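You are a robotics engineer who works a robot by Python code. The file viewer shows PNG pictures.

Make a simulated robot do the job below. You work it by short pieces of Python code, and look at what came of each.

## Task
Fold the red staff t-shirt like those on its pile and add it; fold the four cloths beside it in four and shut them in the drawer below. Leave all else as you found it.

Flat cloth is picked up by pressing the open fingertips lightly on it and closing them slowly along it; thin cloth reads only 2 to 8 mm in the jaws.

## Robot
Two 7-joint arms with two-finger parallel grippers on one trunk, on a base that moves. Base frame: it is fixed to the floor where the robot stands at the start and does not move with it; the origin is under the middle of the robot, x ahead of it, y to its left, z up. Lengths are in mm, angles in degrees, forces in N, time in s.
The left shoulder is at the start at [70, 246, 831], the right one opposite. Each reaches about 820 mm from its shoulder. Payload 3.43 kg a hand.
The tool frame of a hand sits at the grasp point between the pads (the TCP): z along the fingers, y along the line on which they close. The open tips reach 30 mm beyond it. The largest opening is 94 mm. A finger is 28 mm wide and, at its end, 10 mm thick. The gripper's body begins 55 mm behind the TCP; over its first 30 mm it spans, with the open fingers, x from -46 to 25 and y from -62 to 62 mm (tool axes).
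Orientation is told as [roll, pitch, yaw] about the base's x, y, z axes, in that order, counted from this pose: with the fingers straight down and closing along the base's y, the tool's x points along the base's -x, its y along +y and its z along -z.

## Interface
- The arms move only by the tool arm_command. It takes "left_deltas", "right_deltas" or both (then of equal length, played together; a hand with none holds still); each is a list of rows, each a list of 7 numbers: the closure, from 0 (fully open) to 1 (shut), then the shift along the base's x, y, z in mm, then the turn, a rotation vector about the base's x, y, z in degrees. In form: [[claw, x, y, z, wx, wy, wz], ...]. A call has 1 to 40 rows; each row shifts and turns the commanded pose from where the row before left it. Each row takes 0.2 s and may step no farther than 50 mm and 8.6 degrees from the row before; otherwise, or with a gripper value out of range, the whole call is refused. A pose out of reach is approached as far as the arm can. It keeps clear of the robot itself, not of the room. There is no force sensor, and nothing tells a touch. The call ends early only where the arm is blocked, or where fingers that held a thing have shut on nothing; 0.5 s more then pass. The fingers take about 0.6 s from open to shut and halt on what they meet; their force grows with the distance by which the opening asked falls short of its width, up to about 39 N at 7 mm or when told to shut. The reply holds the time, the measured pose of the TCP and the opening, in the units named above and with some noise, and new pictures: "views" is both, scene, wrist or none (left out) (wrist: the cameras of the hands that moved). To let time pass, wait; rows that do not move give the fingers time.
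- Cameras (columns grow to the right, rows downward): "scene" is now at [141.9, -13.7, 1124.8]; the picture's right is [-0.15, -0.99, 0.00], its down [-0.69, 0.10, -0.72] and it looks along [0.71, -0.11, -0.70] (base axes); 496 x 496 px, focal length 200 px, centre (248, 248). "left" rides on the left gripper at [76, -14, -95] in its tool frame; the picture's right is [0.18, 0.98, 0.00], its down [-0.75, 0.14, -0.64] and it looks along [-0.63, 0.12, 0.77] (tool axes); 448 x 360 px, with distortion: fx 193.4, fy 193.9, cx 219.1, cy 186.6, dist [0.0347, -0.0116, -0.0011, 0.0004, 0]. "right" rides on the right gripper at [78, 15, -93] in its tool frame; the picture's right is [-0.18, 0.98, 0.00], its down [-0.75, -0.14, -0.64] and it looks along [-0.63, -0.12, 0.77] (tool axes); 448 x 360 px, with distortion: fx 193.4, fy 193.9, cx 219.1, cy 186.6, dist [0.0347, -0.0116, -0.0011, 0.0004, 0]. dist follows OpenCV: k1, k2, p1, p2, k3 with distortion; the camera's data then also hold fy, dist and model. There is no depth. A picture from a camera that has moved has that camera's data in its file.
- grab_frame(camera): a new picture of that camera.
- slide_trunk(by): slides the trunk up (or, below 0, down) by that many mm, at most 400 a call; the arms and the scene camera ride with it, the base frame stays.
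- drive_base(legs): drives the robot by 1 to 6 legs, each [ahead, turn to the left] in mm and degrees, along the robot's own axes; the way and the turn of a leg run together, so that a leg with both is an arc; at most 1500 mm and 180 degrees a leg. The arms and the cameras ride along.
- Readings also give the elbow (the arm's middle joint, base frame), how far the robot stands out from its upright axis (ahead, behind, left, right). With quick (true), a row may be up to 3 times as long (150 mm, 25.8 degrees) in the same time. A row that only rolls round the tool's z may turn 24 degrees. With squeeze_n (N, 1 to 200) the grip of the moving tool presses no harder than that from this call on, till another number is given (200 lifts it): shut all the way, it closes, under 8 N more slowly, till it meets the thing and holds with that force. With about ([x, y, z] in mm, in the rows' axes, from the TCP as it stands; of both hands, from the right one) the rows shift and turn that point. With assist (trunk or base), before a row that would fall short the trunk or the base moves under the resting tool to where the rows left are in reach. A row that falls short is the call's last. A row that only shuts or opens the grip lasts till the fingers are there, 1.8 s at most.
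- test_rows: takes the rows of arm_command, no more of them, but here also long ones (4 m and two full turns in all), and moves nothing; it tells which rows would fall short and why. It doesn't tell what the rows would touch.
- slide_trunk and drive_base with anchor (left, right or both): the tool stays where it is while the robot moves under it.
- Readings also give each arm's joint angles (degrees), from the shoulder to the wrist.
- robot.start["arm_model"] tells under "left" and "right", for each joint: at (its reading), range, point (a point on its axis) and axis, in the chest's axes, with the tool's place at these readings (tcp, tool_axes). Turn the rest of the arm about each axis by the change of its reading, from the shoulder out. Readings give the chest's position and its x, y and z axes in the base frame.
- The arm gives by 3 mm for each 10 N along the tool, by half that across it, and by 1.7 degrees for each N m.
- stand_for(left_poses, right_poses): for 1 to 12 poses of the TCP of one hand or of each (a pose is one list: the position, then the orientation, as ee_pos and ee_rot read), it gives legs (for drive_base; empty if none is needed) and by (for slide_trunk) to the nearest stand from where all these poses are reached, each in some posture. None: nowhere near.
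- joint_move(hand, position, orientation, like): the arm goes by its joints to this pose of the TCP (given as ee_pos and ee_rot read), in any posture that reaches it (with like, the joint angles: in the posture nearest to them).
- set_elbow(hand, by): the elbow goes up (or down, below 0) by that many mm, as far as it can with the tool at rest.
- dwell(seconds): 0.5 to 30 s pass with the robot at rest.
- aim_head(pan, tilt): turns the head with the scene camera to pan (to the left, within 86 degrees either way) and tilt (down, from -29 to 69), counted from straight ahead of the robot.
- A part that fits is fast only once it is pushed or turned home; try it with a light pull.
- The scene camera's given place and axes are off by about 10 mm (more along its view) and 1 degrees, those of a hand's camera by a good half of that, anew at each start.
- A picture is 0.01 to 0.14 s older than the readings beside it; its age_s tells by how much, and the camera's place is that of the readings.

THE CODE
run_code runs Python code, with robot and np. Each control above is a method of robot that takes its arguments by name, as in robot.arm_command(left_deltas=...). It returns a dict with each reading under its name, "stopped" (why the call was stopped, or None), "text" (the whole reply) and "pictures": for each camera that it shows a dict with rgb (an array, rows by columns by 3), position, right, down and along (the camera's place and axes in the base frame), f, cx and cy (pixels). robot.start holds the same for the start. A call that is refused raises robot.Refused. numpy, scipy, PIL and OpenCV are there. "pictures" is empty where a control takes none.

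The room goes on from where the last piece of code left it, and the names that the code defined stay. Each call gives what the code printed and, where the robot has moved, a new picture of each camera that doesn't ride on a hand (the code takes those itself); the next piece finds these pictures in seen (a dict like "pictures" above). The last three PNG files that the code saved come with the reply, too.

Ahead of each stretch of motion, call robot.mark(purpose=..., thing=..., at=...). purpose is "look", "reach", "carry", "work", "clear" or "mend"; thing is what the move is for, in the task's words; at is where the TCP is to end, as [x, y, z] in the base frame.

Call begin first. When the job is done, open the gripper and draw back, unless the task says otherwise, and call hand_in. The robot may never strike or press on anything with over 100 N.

Request:
begin()

```text
The code runs in /workdir/runs/start0.
clock: 0.0
left_ee_pos: [526.5, 195.7, 949.6]
left_ee_rot: [0.0, 0.0, 0.0]
left_width: 94.1
left_joint angles: [151.9, 18.3, 38.1, 67.1, 10.8, -121.4, 66.7]
left_elbow: [223.0, 320.0, 1067.0]
right_ee_pos: [369.6, -207.6, 945.7]
right_ee_rot: [0.0, -0.1, 0.1]
right_width: 94.1
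right_joint angles: [152.7, 50.0, 69.5, 104.8, 8.4, -139.0, 108.1]
right_elbow: [174.0, -450.0, 1010.0]
trunk travel left (down, up): [-411.0, 429.0]
robot x, y, heading: [2.9, -0.1, -0.1]
stands out: [580.0, 270.0, 400.0, 520.0]
chest position: [0.1, -0.0, 830.6]
chest axes: [[1.0, 0.0, -0.0001], [0.0, 1.0, 0.0], [0.0001, 0.0, 1.0]]
head pan, tilt: [-8.5, 44.2]
at 0 s; pictures: scene
```

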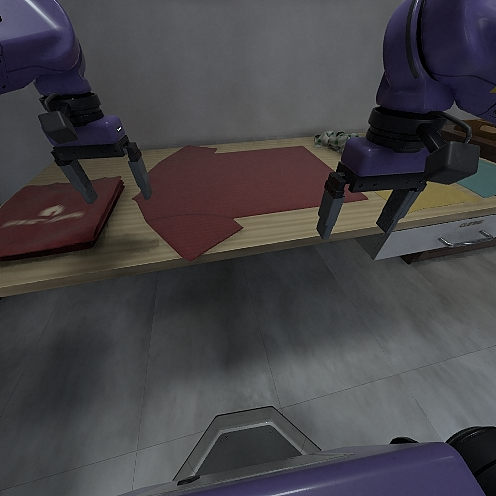

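```python
from PIL import Image
import json, cv2
def save(p,name,scale=2):
    im=Image.fromarray(np.asarray(p['rgb']).astype(np.uint8))
    if scale!=1: im=im.resize((int(im.width*scale),int(im.height*scale)),Image.LANCZOS)
    im.save(name)
print(robot.start.keys())
for k,v in robot.start.items():
    if k not in('pictures','text'): print(k,v)
P={}
for c in ['scene','left','right']:
    r=robot.grab_frame(camera=c)
    p=r['pictures'][c]; P[c]=p
    print({k:v for k,v in p.items() if k!='rgb'})
    save(p,c+'.png',2.4)
```

```text
dict_keys(['stopped', 'text', 'clock', 'left_ee_pos', 'left_ee_rot', 'left_width', 'left_joint angles', 'left_elbow', 'right_ee_pos', 'right_ee_rot', 'right_width', 'right_joint angles', 'right_elbow', 'trunk travel left (down, up)', 'robot x, y, heading', 'stands out', 'chest position', 'chest axes', 'head pan, tilt', 'pictures', 'arm_model'])
stopped None
clock 0.0
left_ee_pos [526.5, 195.7, 949.6]
left_ee_rot [0.0, 0.0, 0.0]
left_width 94.1
left_joint angles [151.9, 18.3, 38.1, 67.1, 10.8, -121.4, 66.7]
left_elbow [223.0, 320.0, 1067.0]
right_ee_pos [369.6, -207.6, 945.7]
right_ee_rot [0.0, -0.1, 0.1]
right_width 94.1
right_joint angles [152.7, 50.0, 69.5, 104.8, 8.4, -139.0, 108.1]
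right_elbow [174.0, -450.0, 1010.0]
trunk travel left (down, up) [-411.0, 429.0]
robot x, y, heading [2.9, -0.1, -0.1]
stands out [580.0, 270.0, 400.0, 520.0]
chest position [0.1, -0.0, 830.6]
chest axes [[1.0, 0.0, -0.0001], [0.0, 1.0, 0.0], [0.0001, 0.0, 1.0]]
head pan, tilt [-8.5, 44.2]
arm_model {'left': {'at': [151.89, 18.33, 38.08, 67.12, 10.77, -121.4, 66.65], 'range': [[-66.0, 170.0], [-23.0, 147.0], [-147.0, 147.0], [2.0, 144.0], [-164.0, 164.0], [-164.0, 164.0], [-172.0, 172.0]], 'point': [[69.9, 177.1, 0.1], [69.9, 246.3, 0.1], [108.7, 273.6, 72.8], [222.7, 320.0, 236.6], [321.9, 290.7, 276.9], [526.1, 195.9, 309.1], [526.2, 195.8, 254.1]], 'axis': [[0.0, -1.0, 0.0], [-0.8821, 0.0, 0.471], [-0.4471, -0.3146, -0.8373], [0.4274, 0.7472, -0.5089], [-0.8978, 0.4171, -0.1416], [-0.7954, -0.3433, 0.4995], [-0.001, 0.0005, 1.0]], 'slides': [False, False, False, False, False, False, False], 'tcp': [526.3, 195.8, 119.1], 'tool_axes': [[-1.0, -0.0005, -0.001], [-0.0005, 1.0, -0.0005], [0.001, -0.0005, -1.0]]}, 'right': {'at': [152.72, 50.02, 69.53, 104.82, 8.41, -138.95, 108.15], 'range': [[-66.0, 170.0], [-23.0, 147.0], [-147.0, 147.0], [2.0, 144.0], [-164.0, 164.0], [-164.0, 164.0], [-172.0, 172.0]], 'point': [[69.9, -177.0, 0.1], [69.9, -246.3, 0.1], [95.5, -312.8, 49.7], [174.1, -450.3, 179.6], [245.6, -384.4, 233.4], [369.1, -207.5, 305.3], [369.2, -207.5, 250.3]], 'axis': [[0.0, -1.0, 0.0], [0.8888, 0.0, -0.4582], [0.2944, -0.7663, 0.5711], [-0.7099, 0.2247, 0.6675], [0.5433, 0.7779, 0.3159], [0.8231, 0.2709, -0.4992], [0.0013, -0.0002, -1.0]], 'slides': [False, False, False, False, False, False, False], 'tcp': [369.4, -207.5, 115.3], 'tool_axes': [[-1.0, -0.0015, -0.0013], [-0.0015, 1.0, -0.0002], [0.0013, -0.0002, -1.0]]}}
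{'position': array([ 141.9,  -13.7, 1124.8]), 'right': array([-0.1472, -0.9891,  0.    ]), 'down': array([-0.6898,  0.1026, -0.7167]), 'along': array([ 0.7089, -0.1055, -0.6974]), 'f': 200.5, 'cx': 248.0, 'cy': 248.0, 'age_s': 0.045}
{'position': array([ 450.8,  181.7, 1043.9]), 'right': array([-1.845e-01,  9.828e-01,  5.000e-04]), 'down': array([0.7538, 0.1413, 0.6417]), 'along': array([ 0.6307,  0.1188, -0.7669]), 'f': 193.4, 'cx': 219.1, 'cy': 186.6, 'fy': 193.9, 'dist': array([ 0.0347, -0.0116, -0.0011,  0.0004,  0.    ]), 'model': 'radial', 'age_s': 0.02}
{'position': array([ 292. , -193. , 1039.9]), 'right': array([1.827e-01, 9.832e-01, 7.000e-04]), 'down': array([ 0.7538, -0.1405,  0.6418]), 'along': array([ 0.6311, -0.1167, -0.7668]), 'f': 193.4, 'cx': 219.1, 'cy': 186.6, 'fy': 193.9, 'dist': array([ 0.0347, -0.0116, -0.0011,  0.0004,  0.    ]), 'model': 'radial', 'age_s': 0.022}
at 0 s; pictures: scene.png, left.png, right.png
```

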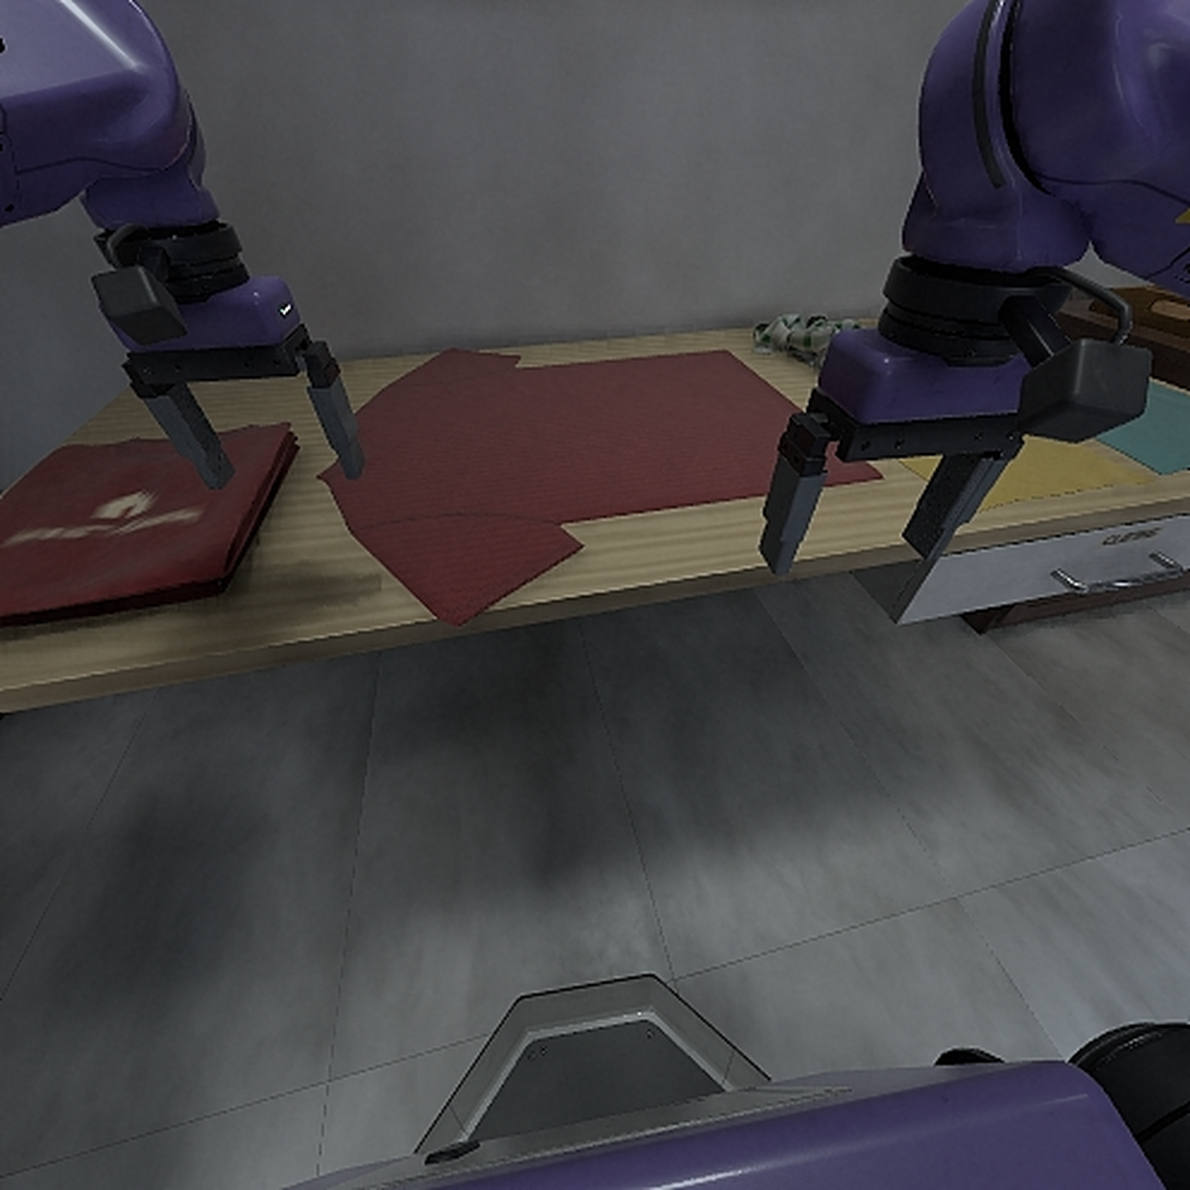

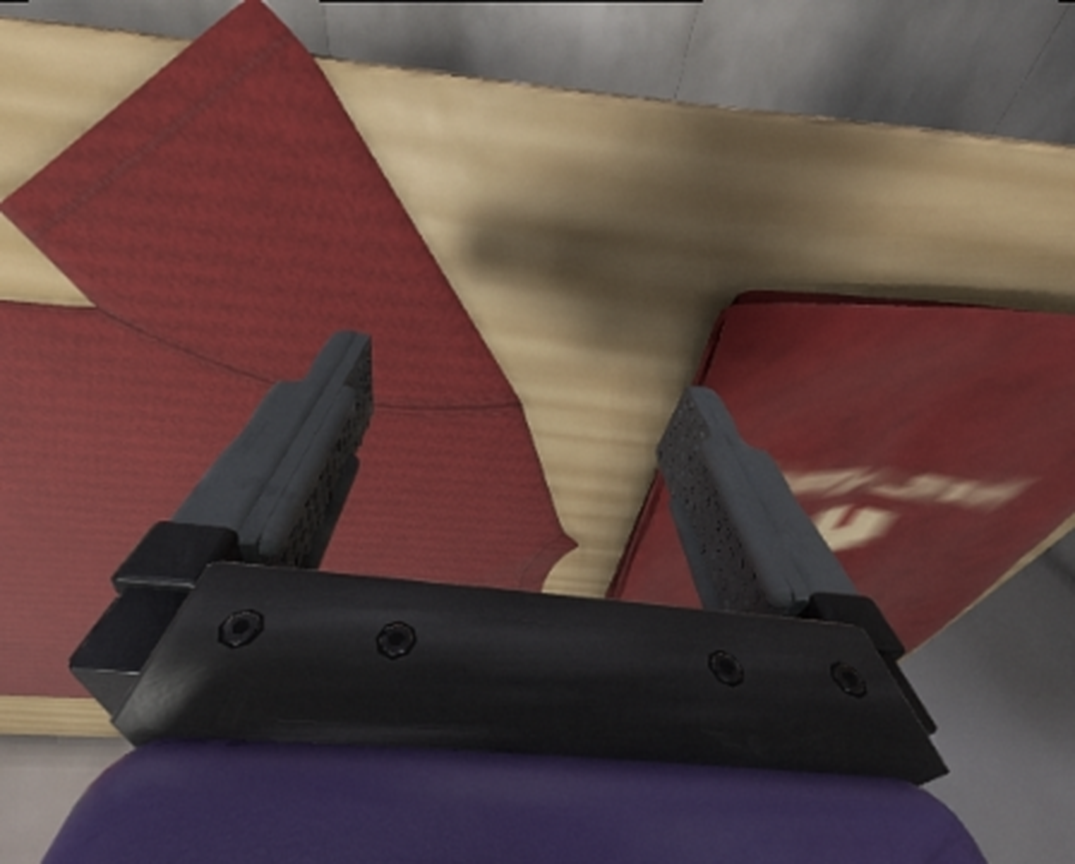

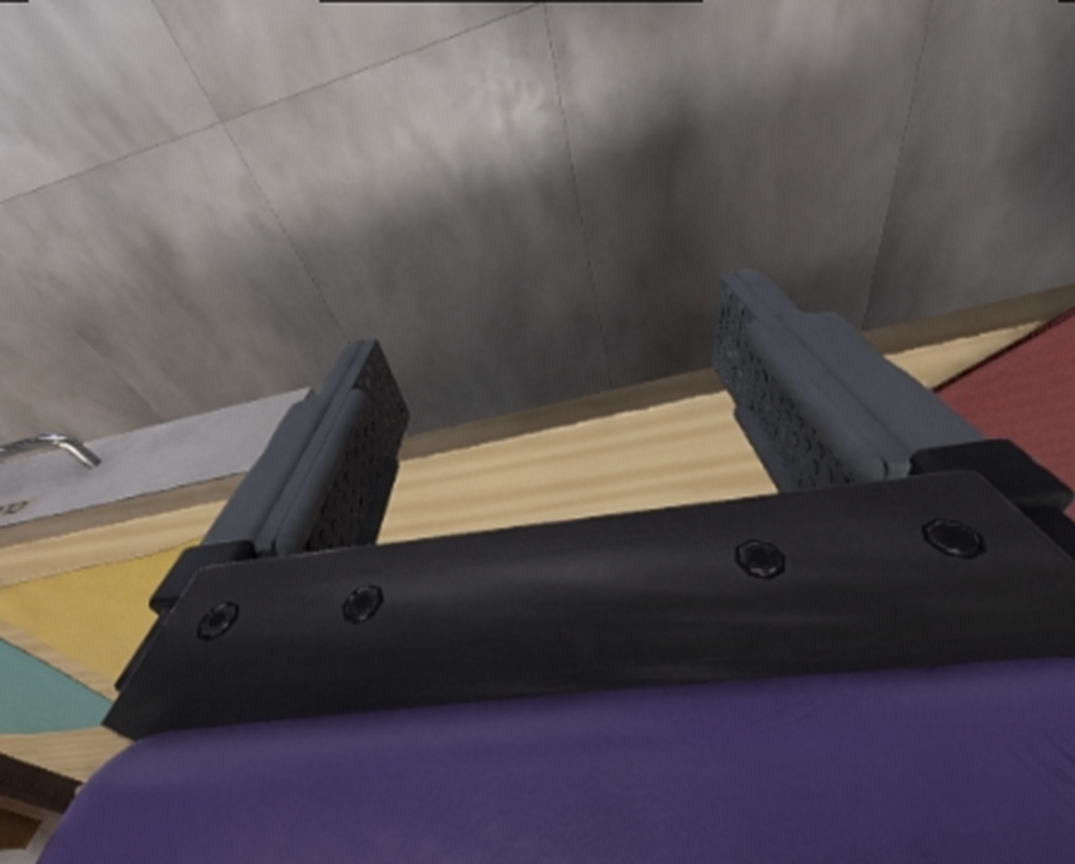

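```python
def ray(p,u,v):
    f=p['f']; fy=p.get('fy',f)
    if 'dist' in p and p['dist'] is not None:
        K=np.array([[f,0,p['cx']],[0,fy,p['cy']],[0,0,1]])
        x,y=cv2.undistortPoints(np.array([[[u,v]]],float),K,np.array(p['dist'],float))[0,0]
    else:
        x,y=(u-p['cx'])/f,(v-p['cy'])/fy
    d=np.array(p['right'])*x+np.array(p['down'])*y+np.array(p['along'])
    return np.array(p['position'],float),d/np.linalg.norm(d)
def onz(p,u,v,z):
    o,d=ray(p,u,v); return o+d*(z-o[2])/d[2]
def tri(obs):
    A=np.zeros((3,3));b=np.zeros(3);R=[]
    for p,u,v in obs:
        o,d=ray(p,u,v);M=np.eye(3)-np.outer(d,d);A+=M;b+=M@o;R.append((o,M))
    X=np.linalg.solve(A,b)
    return X,[round(float(np.linalg.norm(M@(X-o))),1) for o,M in R]
def proj(p,X):
    X=np.atleast_2d(np.array(X,float))-np.array(p['position'])
    z=X@np.array(p['along']);x=X@np.array(p['right'])/z;y=X@np.array(p['down'])/z
    if 'dist' in p and p['dist'] is not None:
        k1,k2,p1,p2,k3=p['dist'];r2=x*x+y*y
        s=1+k1*r2+k2*r2*r2
        x,y=x*s+2*p1*x*y+p2*(r2+2*x*x),y*s+p1*(r2+2*y*y)+2*p2*x*y
    return np.stack([p['cx']+p['f']*x,p['cy']+p.get('fy',p['f'])*y],1),z
def ortho(p,z,xr,yr,res=1.0,name=None,grid=50):
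    # top view: up = +x, right = -y
    xs=np.arange(xr[1],xr[0],-res);ys=np.arange(yr[1],yr[0],-res)
    X,Y=np.meshgrid(xs,ys,indexing='ij')
    uv,zz=proj(p,np.stack([X.ravel(),Y.ravel(),np.full(X.size,z)],1))
    d=np.stack([X.ravel(),Y.ravel(),np.full(X.size,z)],1)-np.array(p['position'])
    bad=(zz<=0.35*np.linalg.norm(d,axis=1))
    uv[bad]=-100
    im=cv2.remap(np.asarray(p['rgb']).astype(np.uint8),uv[:,0].reshape(X.shape).astype(np.float32),uv[:,1].reshape(X.shape).astype(np.float32),cv2.INTER_CUBIC)
    im=np.ascontiguousarray(im)
    if grid:
        ov=im.copy()
        for x in range(int(np.ceil(xr[0]/grid)*grid),int(xr[1]),grid):
            r=int((xr[1]-x)/res);cv2.line(ov,(0,r),(im.shape[1],r),(255,255,255),1)
        for y in range(int(np.ceil(yr[0]/grid)*grid),int(yr[1]),grid):
            c=int((yr[1]-y)/res);cv2.line(ov,(c,0),(c,im.shape[0]),(255,255,255),1)
        im=cv2.addWeighted(ov,0.18,im,0.82,0)
        for x in range(int(np.ceil(xr[0]/grid)*grid),int(xr[1]),grid):
            r=int((xr[1]-x)/res);cv2.putText(im,str(x),(2,r-2),cv2.FONT_HERSHEY_SIMPLEX,0.4,(0,255,255),1)
        for y in range(int(np.ceil(yr[0]/grid)*grid),int(yr[1]),grid):
            c=int((yr[1]-y)/res);cv2.putText(im,str(y),(c+2,12),cv2.FONT_HERSHEY_SIMPLEX,0.4,(0,255,255),1)
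    if name: Image.fromarray(im).save(name)
    return im
s=2.4
c=lambda u:(u+0.5)/s-0.5
for a,b in [((562,523),(95,307)),((584,546),(0,207)),((351,531),(523,405)),((317,477),(578,545)),((458,626),(255,-3)),((226,577),(730,304))]:
    print(tri([(P['scene'],c(a[0]),c(a[1])),(P['left'],c(b[0]),c(b[1]))]))
```

```text
(array([607.9239093 , -41.0234079 , 787.79059769]), [3.7, 3.7])
(array([557.6983632 , -61.24230788, 791.81845143]), [2.3, 2.3])
(array([630.94540297, 207.29232344, 785.58758057]), [6.6, 6.6])
(array([780.4413007 , 285.88276372, 776.29513559]), [6.6, 6.6])
(array([457.46585632,  72.01389704, 790.43614441]), [3.9, 3.9])
(array([526.7773218 , 290.00465527, 821.34338327]), [7.4, 7.4])
at 0 s; pictures: none, as the robot has not moved
```

```python
ortho(P['scene'],785,(350,1450),(-1300,800),res=1.5,name='o1.png',grid=100)
ortho(P['left'],785,(400,1200),(-300,800),res=1.0,name='o2.png',grid=100)
def crop(p,box,name,scale=6):
    im=Image.fromarray(np.asarray(p['rgb']).astype(np.uint8)).crop(box)
    im.resize((int(im.width*scale),int(im.height*scale)),Image.BICUBIC).save(name)
crop(P['scene'],(0,130,250,280),'c1.png',5)
```

```text
at 0 s; pictures: o1.png, o2.png, c1.png
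```

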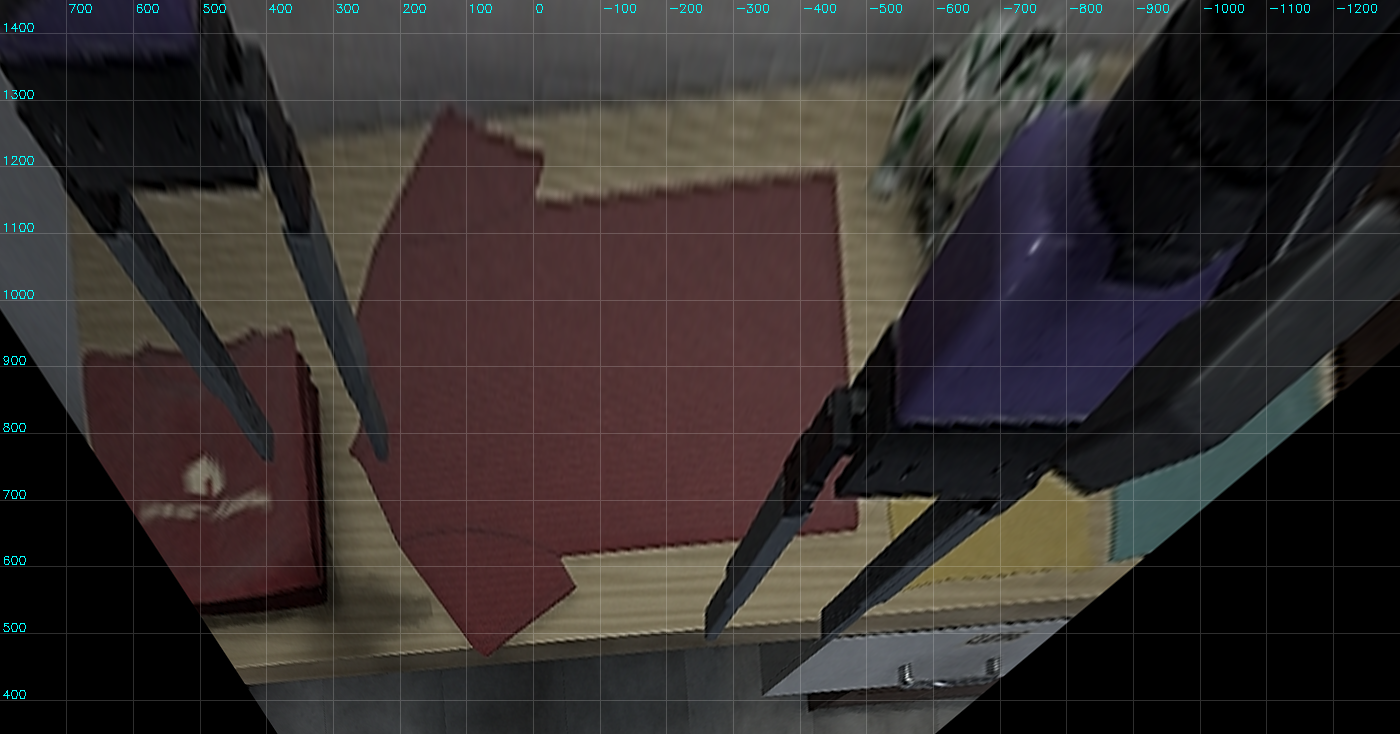

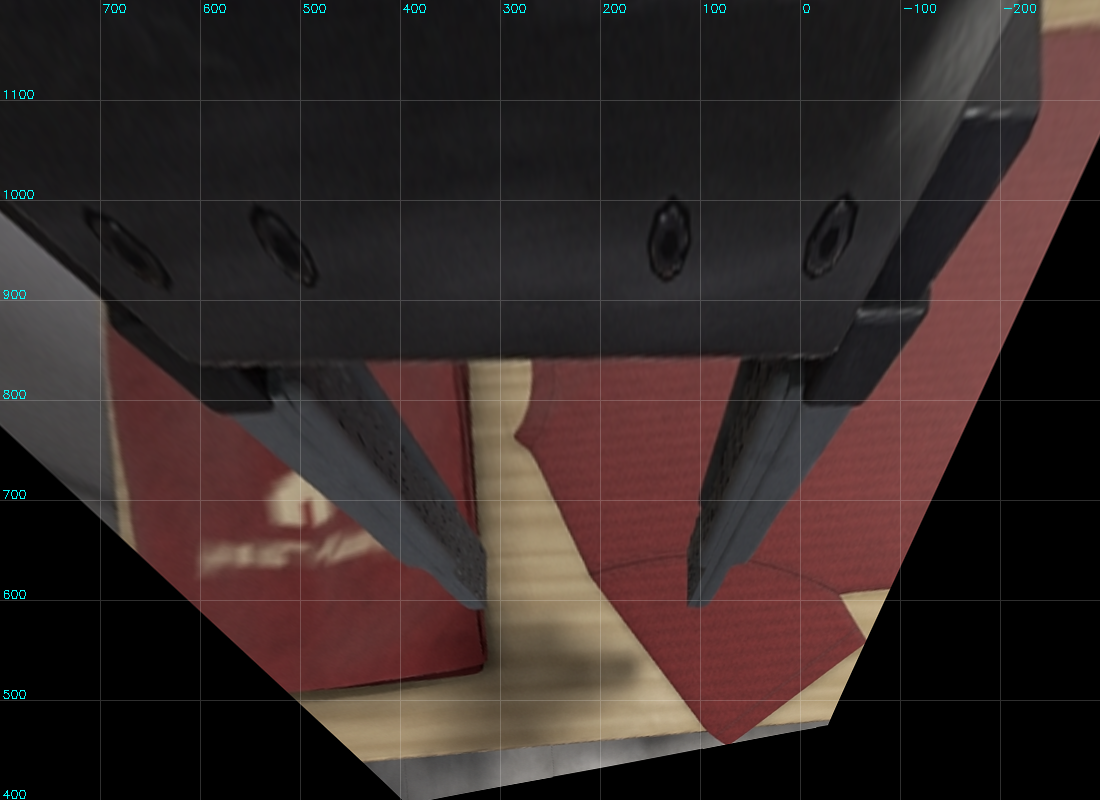

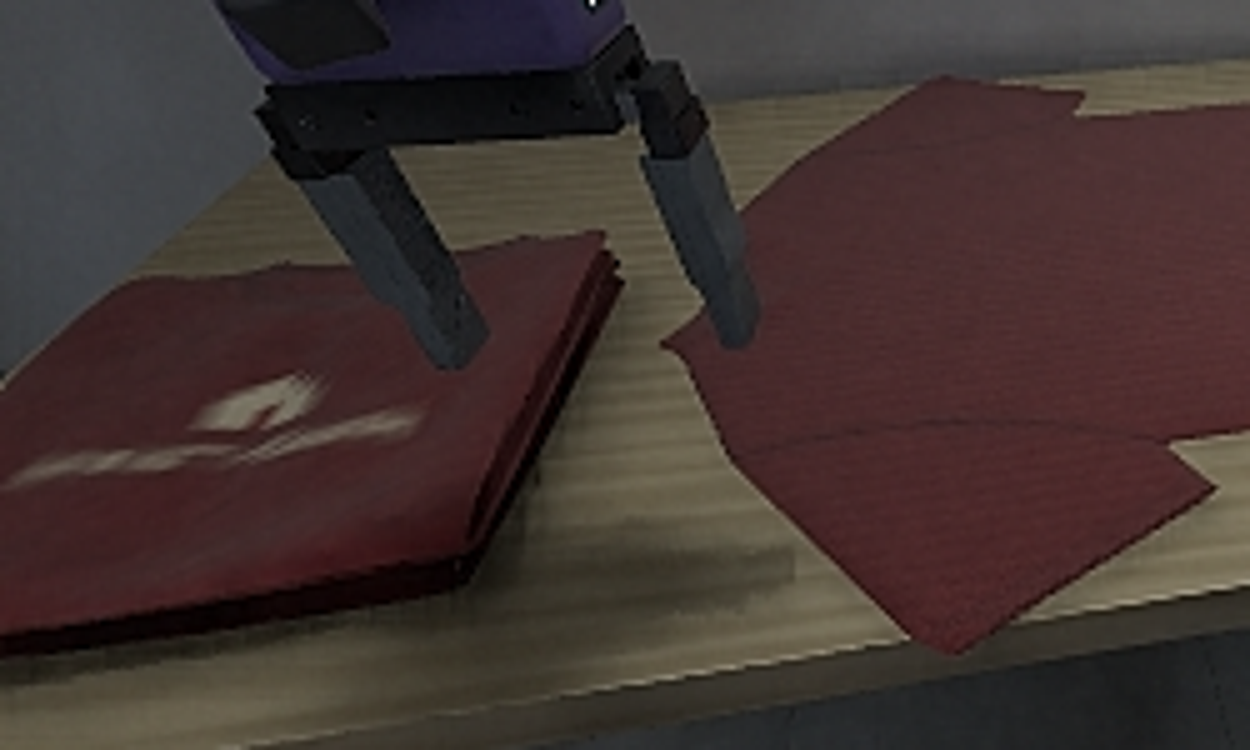

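```python
robot.mark(purpose="look",thing="red staff t-shirt and its pile",at=[526,196,950])
r=robot.slide_trunk(by=270,anchor='both')
print(r['text'])
P1={}
for cam in ['scene']:
    P1[cam]=robot.grab_frame(camera=cam)['pictures'][cam]
save(P1['scene'],'scene.png',2.4)
ortho(P1['scene'],785,(350,1450),(-1300,800),res=1.5,name='o1.png',grid=100)
```

```text
clock: 4.5
left_ee_pos: [526.6, 195.5, 948.5]
left_ee_rot: [0.0, 0.0, 0.0]
left_width: 94.1
left_joint angles: [136.7, 27.0, 33.1, 96.6, -27.0, -73.2, 57.7]
left_elbow: [270.0, 363.0, 1277.0]
right_ee_pos: [369.7, -207.4, 944.8]
right_ee_rot: [0.0, 0.0, 0.1]
right_width: 94.1
right_joint angles: [118.8, 65.3, 67.0, 133.4, -47.5, -102.0, 96.8]
right_elbow: [203.0, -498.0, 1161.0]
trunk travel left (down, up): [-681.0, 159.0]
robot x, y, heading: [2.9, -0.1, -0.1]
stands out: [590.0, 270.0, 440.0, 570.0]
chest position: [0.1, -0.1, 1100.8]
chest axes: [[1.0, 0.0, -0.0001], [0.0, 1.0, 0.0], [0.0001, 0.0, 1.0]]
head pan, tilt: [-8.5, 44.2]
at 5 s; pictures: scene, scene.png, o1.png
```

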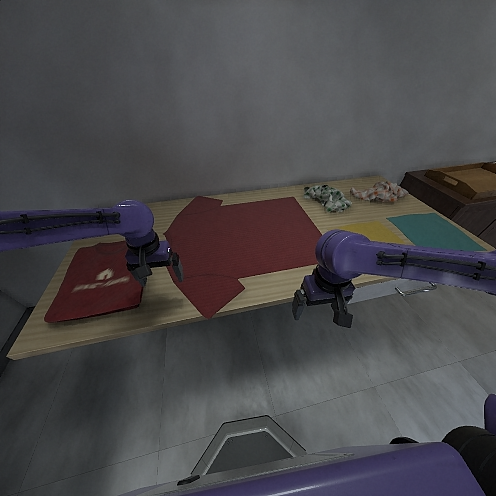

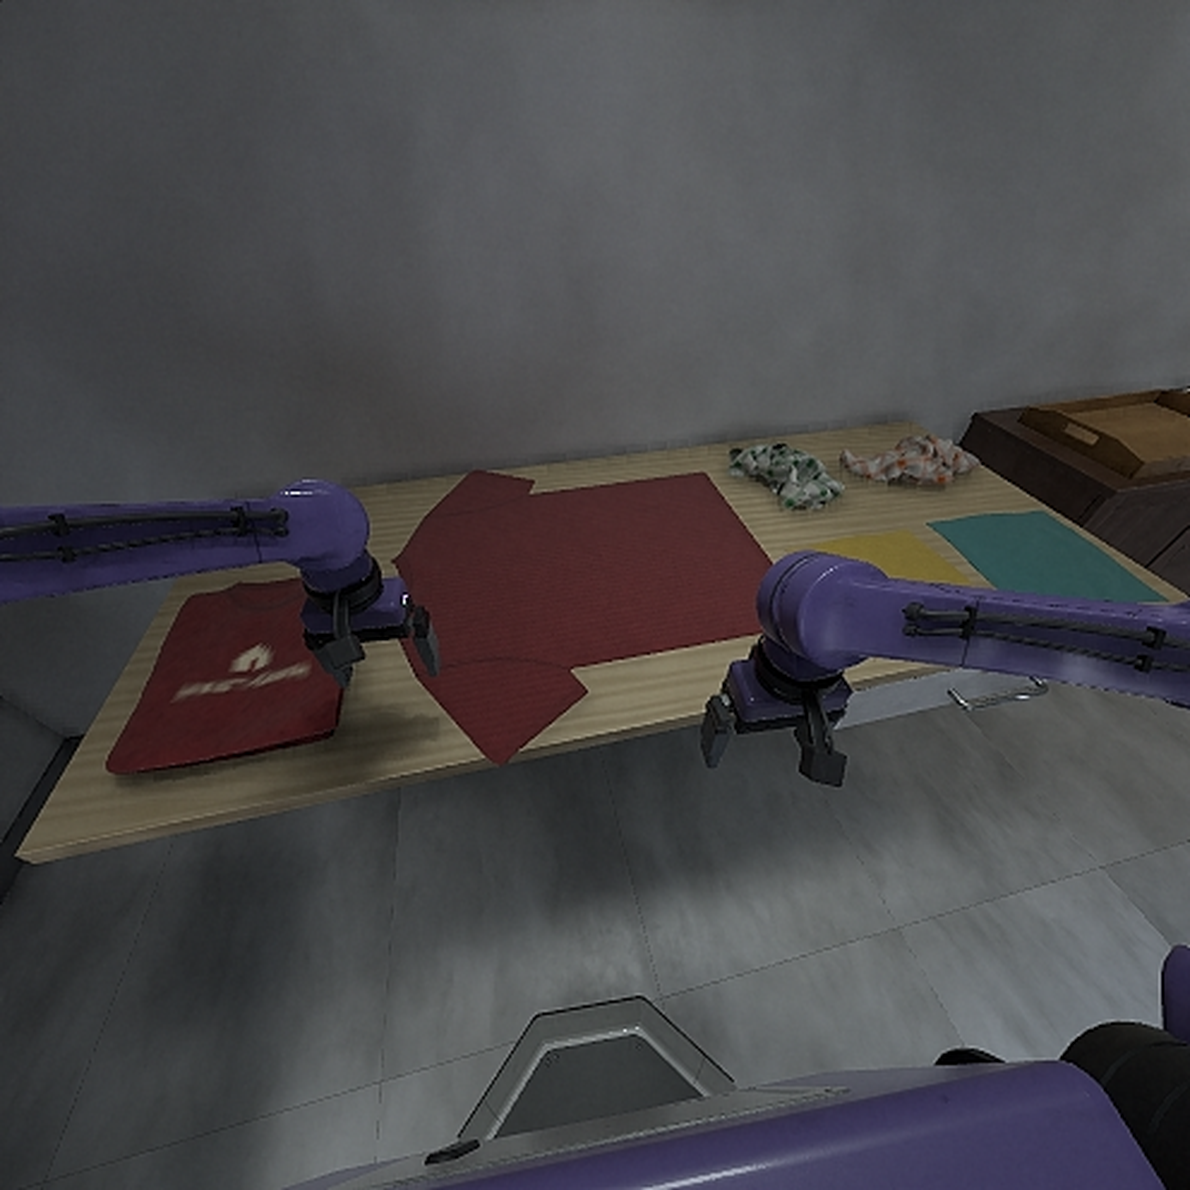

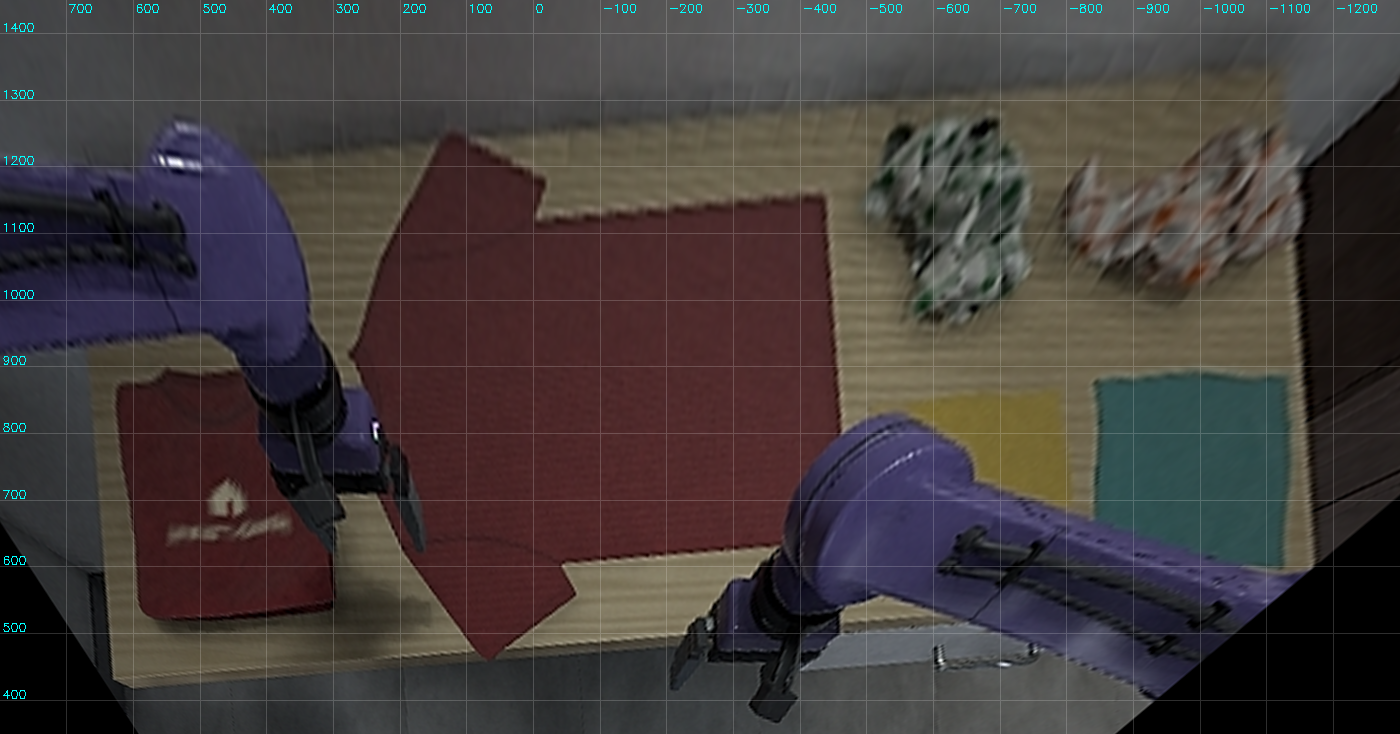

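```python
def grab(cam,n=1):
    ps=[robot.grab_frame(camera=cam)['pictures'][cam] for i in range(n)]
    p=dict(ps[-1]); p['rgb']=np.mean([np.asarray(q['rgb'],float) for q in ps],0)
    for k in ('position','right','down','along'): p[k]=np.mean([np.asarray(q[k],float) for q in ps],0)
    return p
def bright(p,g=1.6):
    q=dict(p);q['rgb']=np.clip(np.asarray(p['rgb'],float)*g,0,255);return q
P1['scene']=grab('scene',4)
P1['left']=grab('left',2)
crop(bright(P1['scene']),(0,180,260,370),'c1.png',5)
crop(bright(P1['scene']),(280,160,496,320),'c2.png',6)
crop(bright(P1['left'],1.2),(224,80,448,300),'c3.png',5)
```

```text
at 5 s; pictures: c1.png, c2.png, c3.png
```

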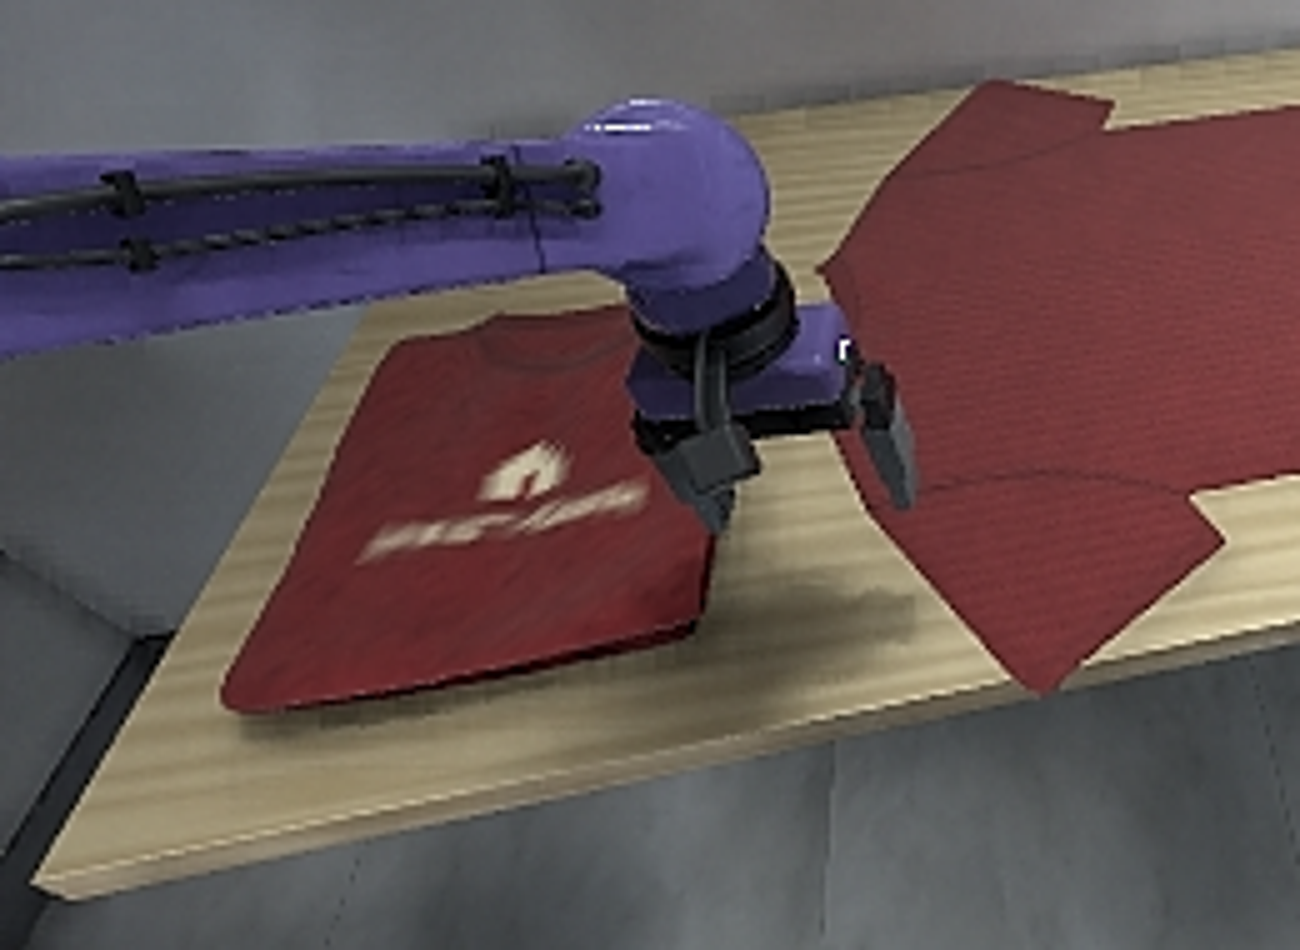

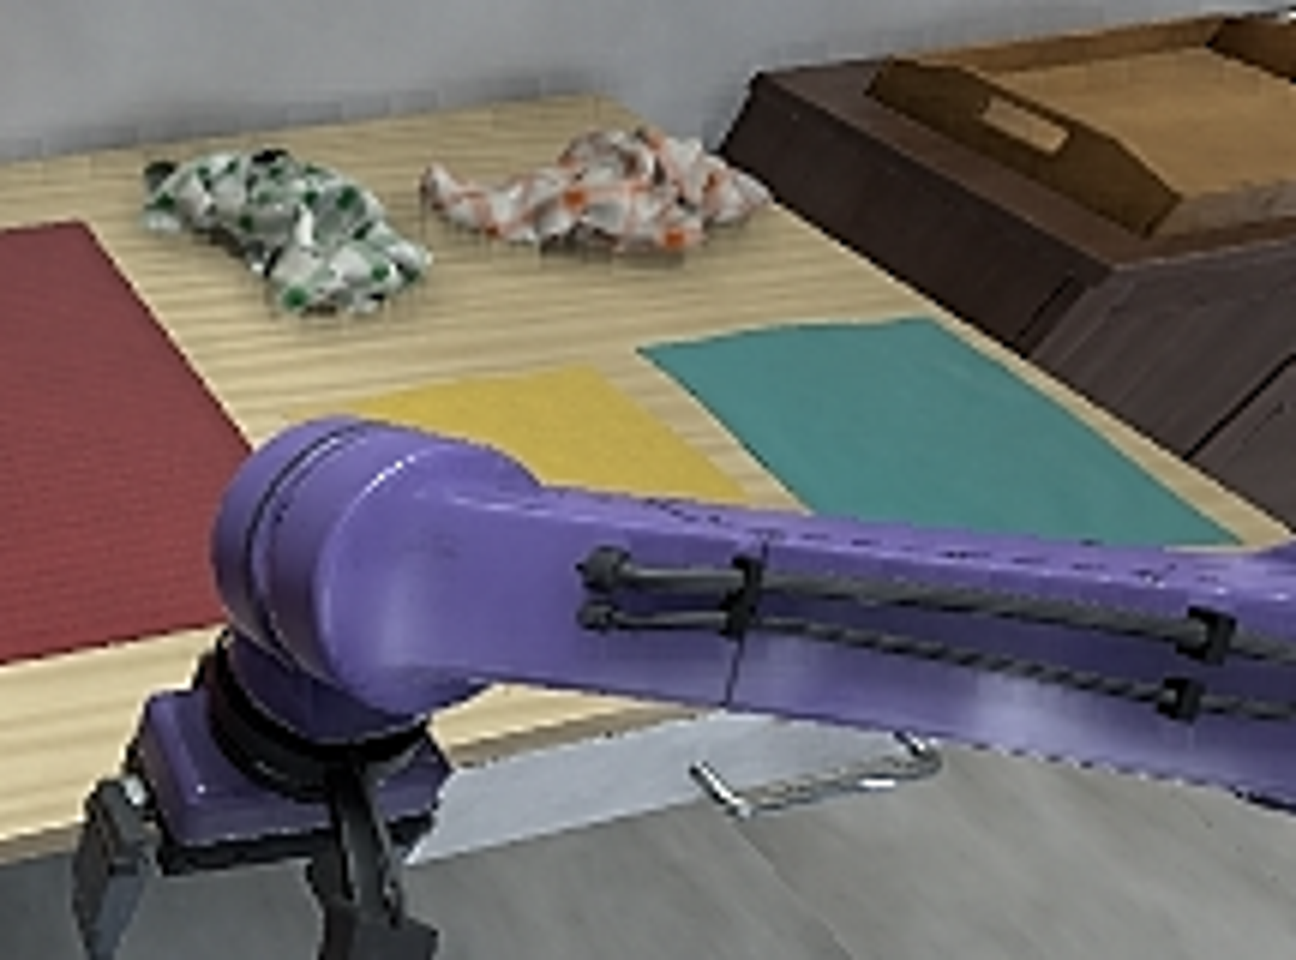

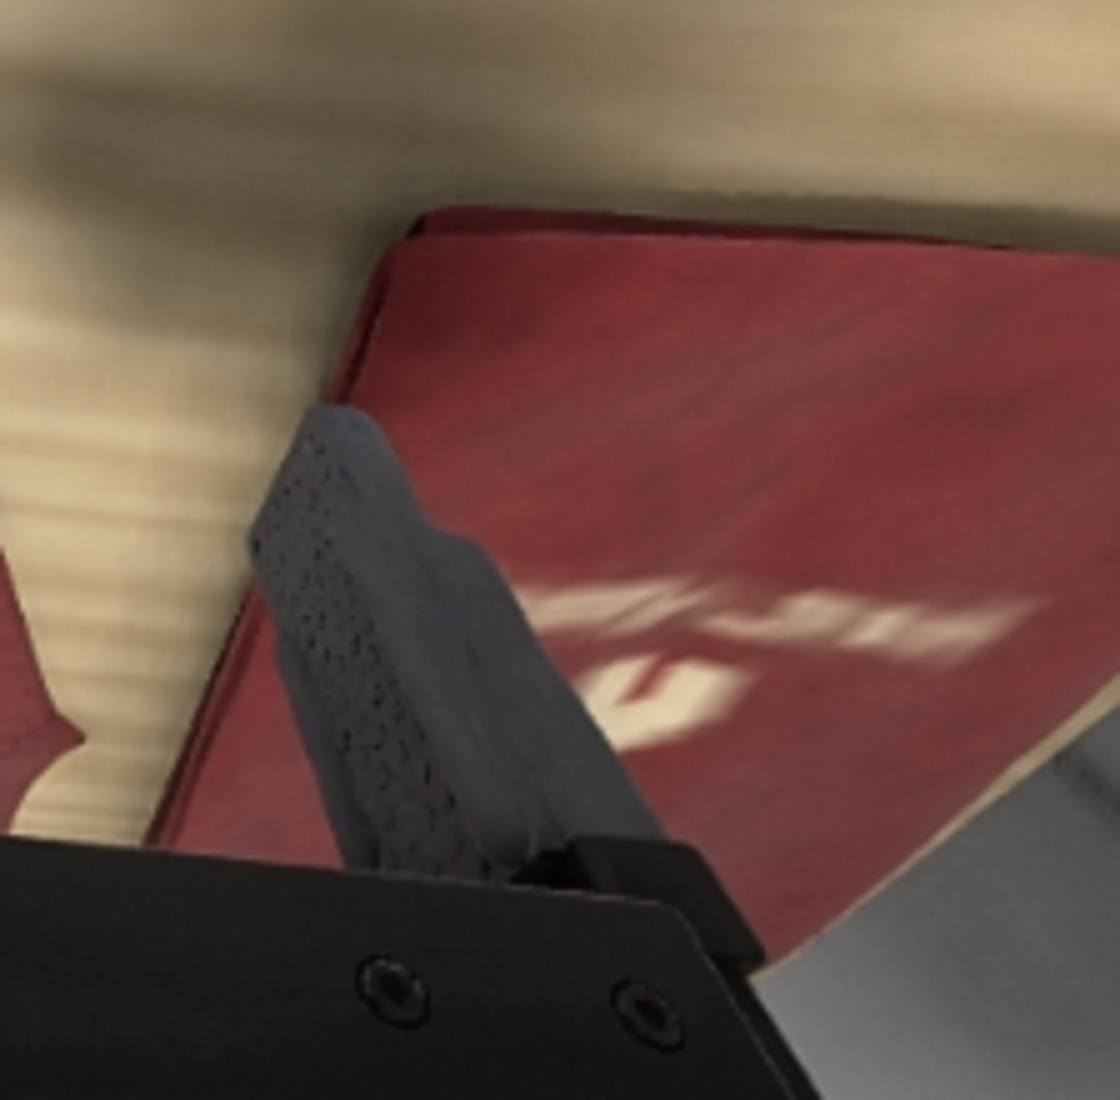

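```python
from scipy.spatial.transform import Rotation as Rot
from scipy.optimize import least_squares
CAL={'scene':np.zeros(6),'left':np.zeros(6),'right':np.zeros(6)}
def cor(p,cal):
    q=dict(p);M=np.stack([p['right'],p['down'],p['along']],1)
    q['position']=np.array(p['position'])+M@cal[:3]
    M2=M@Rot.from_rotvec(np.radians(cal[3:])).as_matrix()
    q['right'],q['down'],q['along']=M2[:,0],M2[:,1],M2[:,2];return q
def z5(u,v,o=(0,0),s=5): return ((u+.5)/s-.5+o[0],(v+.5)/s-.5+o[1])
A=lambda u,v:('scene',P['scene'])+z5(u,v,(0,130))
B=lambda u,v:('scene',P1['scene'])+z5(u,v,(0,180))
A2=lambda u,v:('scene',P['scene'])+z5(u,v,s=2.4)
B2=lambda u,v:('scene',P1['scene'])+z5(u,v,s=2.4)
L2=lambda u,v:('left',P['left'])+z5(u,v,s=2.4)
TP={'n_under':[A(1170,441),B(1189,494),L2(95,307)],
 'n_tipin':[A(1216,489),B(1226,541),L2(0,207)],
 'n_sh':[A(733,461),B(871,514),L2(523,405)],
 'n_col':[A(660,344),L2(578,545)],
 'f_tipin':[A(1085,92),B(1114,102)],
 'f_under':[A(1077,116),B(1106,131)],
 'f_hem':[A2(726,350),('scene',P1['scene'])+z5(80,221,(280,160),6)],
 'edge1':[A(912,636),L2(317,57)],
}
# finger tip centres (end face), known in the tool frame
def tipobs():
    return [(A(452,362),np.array([526.5,195.7+52,919.6])),(A(738,340),np.array([526.5,195.7-52,919.6])),
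            (A2(778,562),np.array([369.6,-207.6+52,915.7])),(A2(921,549),np.array([369.6,-207.6-52,915.7]))]
names=list(TP)
def res(x):
    cal={'scene':x[:6],'left':x[6:12]};zt=x[12];out=list(x[:3]/8)+list(x[3:6]/0.8)+list(x[6:9]/3)+list(x[9:12]/0.4)
    for i,n in enumerate(names):
        X=[x[13+2*i],x[14+2*i],zt]
        for cam,p,u,v in TP[n]:
            out+=list((proj(cor(p,cal[cam]),X)[0][0]-[u,v])/0.5)
    for (cam,p,u,v),X in tipobs():
        out+=list((proj(cor(p,cal[cam]),X)[0][0]-[u,v])/2.0)
    return np.array(out)
x0=np.r_[np.zeros(12),790,np.concatenate([onz(*TP[n][0][1:],790)[:2] for n in names])]
sol=least_squares(res,x0);x=sol.x
print(np.round(x[:13],2));print(np.round(sol.fun,1))
print(np.sqrt(np.diag(np.linalg.inv(sol.jac.T@sol.jac)))[:13].round(2))
for i,n in enumerate(names):print(n,x[13+2*i:15+2*i].round())
```

```text
[-1.1070e+01 -4.3900e+00  2.3100e+00 -4.6000e-01 -3.9000e-01  1.7000e-01
 -3.6300e+00 -3.5500e+00  9.7000e-01 -2.0000e-02 -1.5000e-01  2.1000e-01
  8.0443e+02]
[-1.4 -0.5  0.3 -0.6 -0.5  0.2 -1.2 -1.2  0.3 -0.1 -0.4  0.5 -1.2  0.2
  0.1  0.3 -0.5  0.3  1.1 -0.2  0.7  0.1  0.7 -0.3 -0.5 -0.4 -0.9 -0.8
 -0.6 -0.4  0.2  0.8  0.1  0.4  0.1  0.4 -0.1 -0.3 -0.4  0.2  0.5 -0.2
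 -0.5 -0.3  0.6  0.3 -0.1 -0.4 -0.  -0.1  0.9 -0.1  0.3 -0.1 -0.2  0.7
  0.2  0.2]
[3.02 2.25 2.32 0.23 0.3  0.26 2.   2.22 2.28 0.35 0.32 0.3  2.39]
n_under [591. -25.]
n_tipin [547. -47.]
n_sh [610. 205.]
n_col [736. 273.]
f_tipin [1140.    0.]
f_under [1082.   10.]
f_hem [1112. -399.]
edge1 [466.  99.]
at 5 s; pictures: none, as the robot has not moved
```

```python
CAL['scene']=x[:6].copy();CAL['left']=x[6:12].copy()
ZT=803
S0=cor(P['scene'],CAL['scene']);S1=cor(P1['scene'],CAL['scene']);L0=cor(P['left'],CAL['left'])
ortho(bright(S1),ZT,(400,1350),(-600,700),res=1.0,name='o1.png',grid=100)
# pile points
print('pile near right top',tri([(S0,)+z5(466,548,(0,130)),(S1,)+z5(697,612,(0,180)),(L0,)+z5(395,245,(224,80))]))
print('logo door',tri([(S0,)+z5(272,408,(0,130)),(S1,)+z5(528,478,(0,180)),(L0,)+z5(660,660,(224,80))]))
print('far left',tri([(S0,)+z5(127,281,(0,130)),(S1,)+z5(396,343,(0,180))]))
print('collar left',tri([(S0,)+z5(283,264,(0,130)),(S1,)+z5(497,314,(0,180))]))
for n,uv in dict(fr=(605,231),cr=(525,236),fr_b=(624,280),nr_b=(462,586)).items():
    print(n,[onz(S0,*z5(*uv,(0,130)),z).round() for z in (803,840)])
for n,uv in dict(nl=(220,700),fl=(396,343),nr=(697,615)).items():
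    print(n,[onz(S1,*z5(*uv,(0,180)),z).round() for z in (803,840)])
print('hem near',onz(S0,*z5(883,479,s=2.4),ZT))
print('table corner',onz(S1,*z5(31,881,(0,180)),ZT), onz(S1,*z5(1300,607,(0,180)),ZT),onz(S1,*z5(590,93,(280,160),6),ZT))
```

```text
pile near right top (array([522.95358824, 289.68681109, 832.18213589]), [0.7, 3.7, 3.3])
logo door (array([637.40578268, 424.05926087, 840.45792905]), [3.5, 7.9, 8.6])
far left (array([811.55107482, 590.39868798, 835.13804923]), [1.1, 1.1])
collar left (array([856.60031967, 536.41582111, 818.98755633]), [0.7, 0.7])
fr [array([912., 356., 803.]), array([825., 315., 840.])]
cr [array([913., 412., 803.]), array([826., 364., 840.])]
fr_b [array([832., 321., 803.]), array([754., 284., 840.])]
nr_b [array([531., 310., 803.]), array([487., 274., 840.])]
nl [array([525., 589., 803.]), array([502., 552., 840.])]
fl [array([850., 624., 803.]), array([807., 584., 840.])]
nr [array([543., 308., 803.]), array([518., 289., 840.])]
hem near [ 624.31793525 -435.41495807  803.        ]
table corner [426.59291036 632.84227352 803.        ] [489.35911311 -88.00069016 803.        ] [ 1290.1981872 -1031.865191    803.       ]
at 5 s; pictures: o1.png
```

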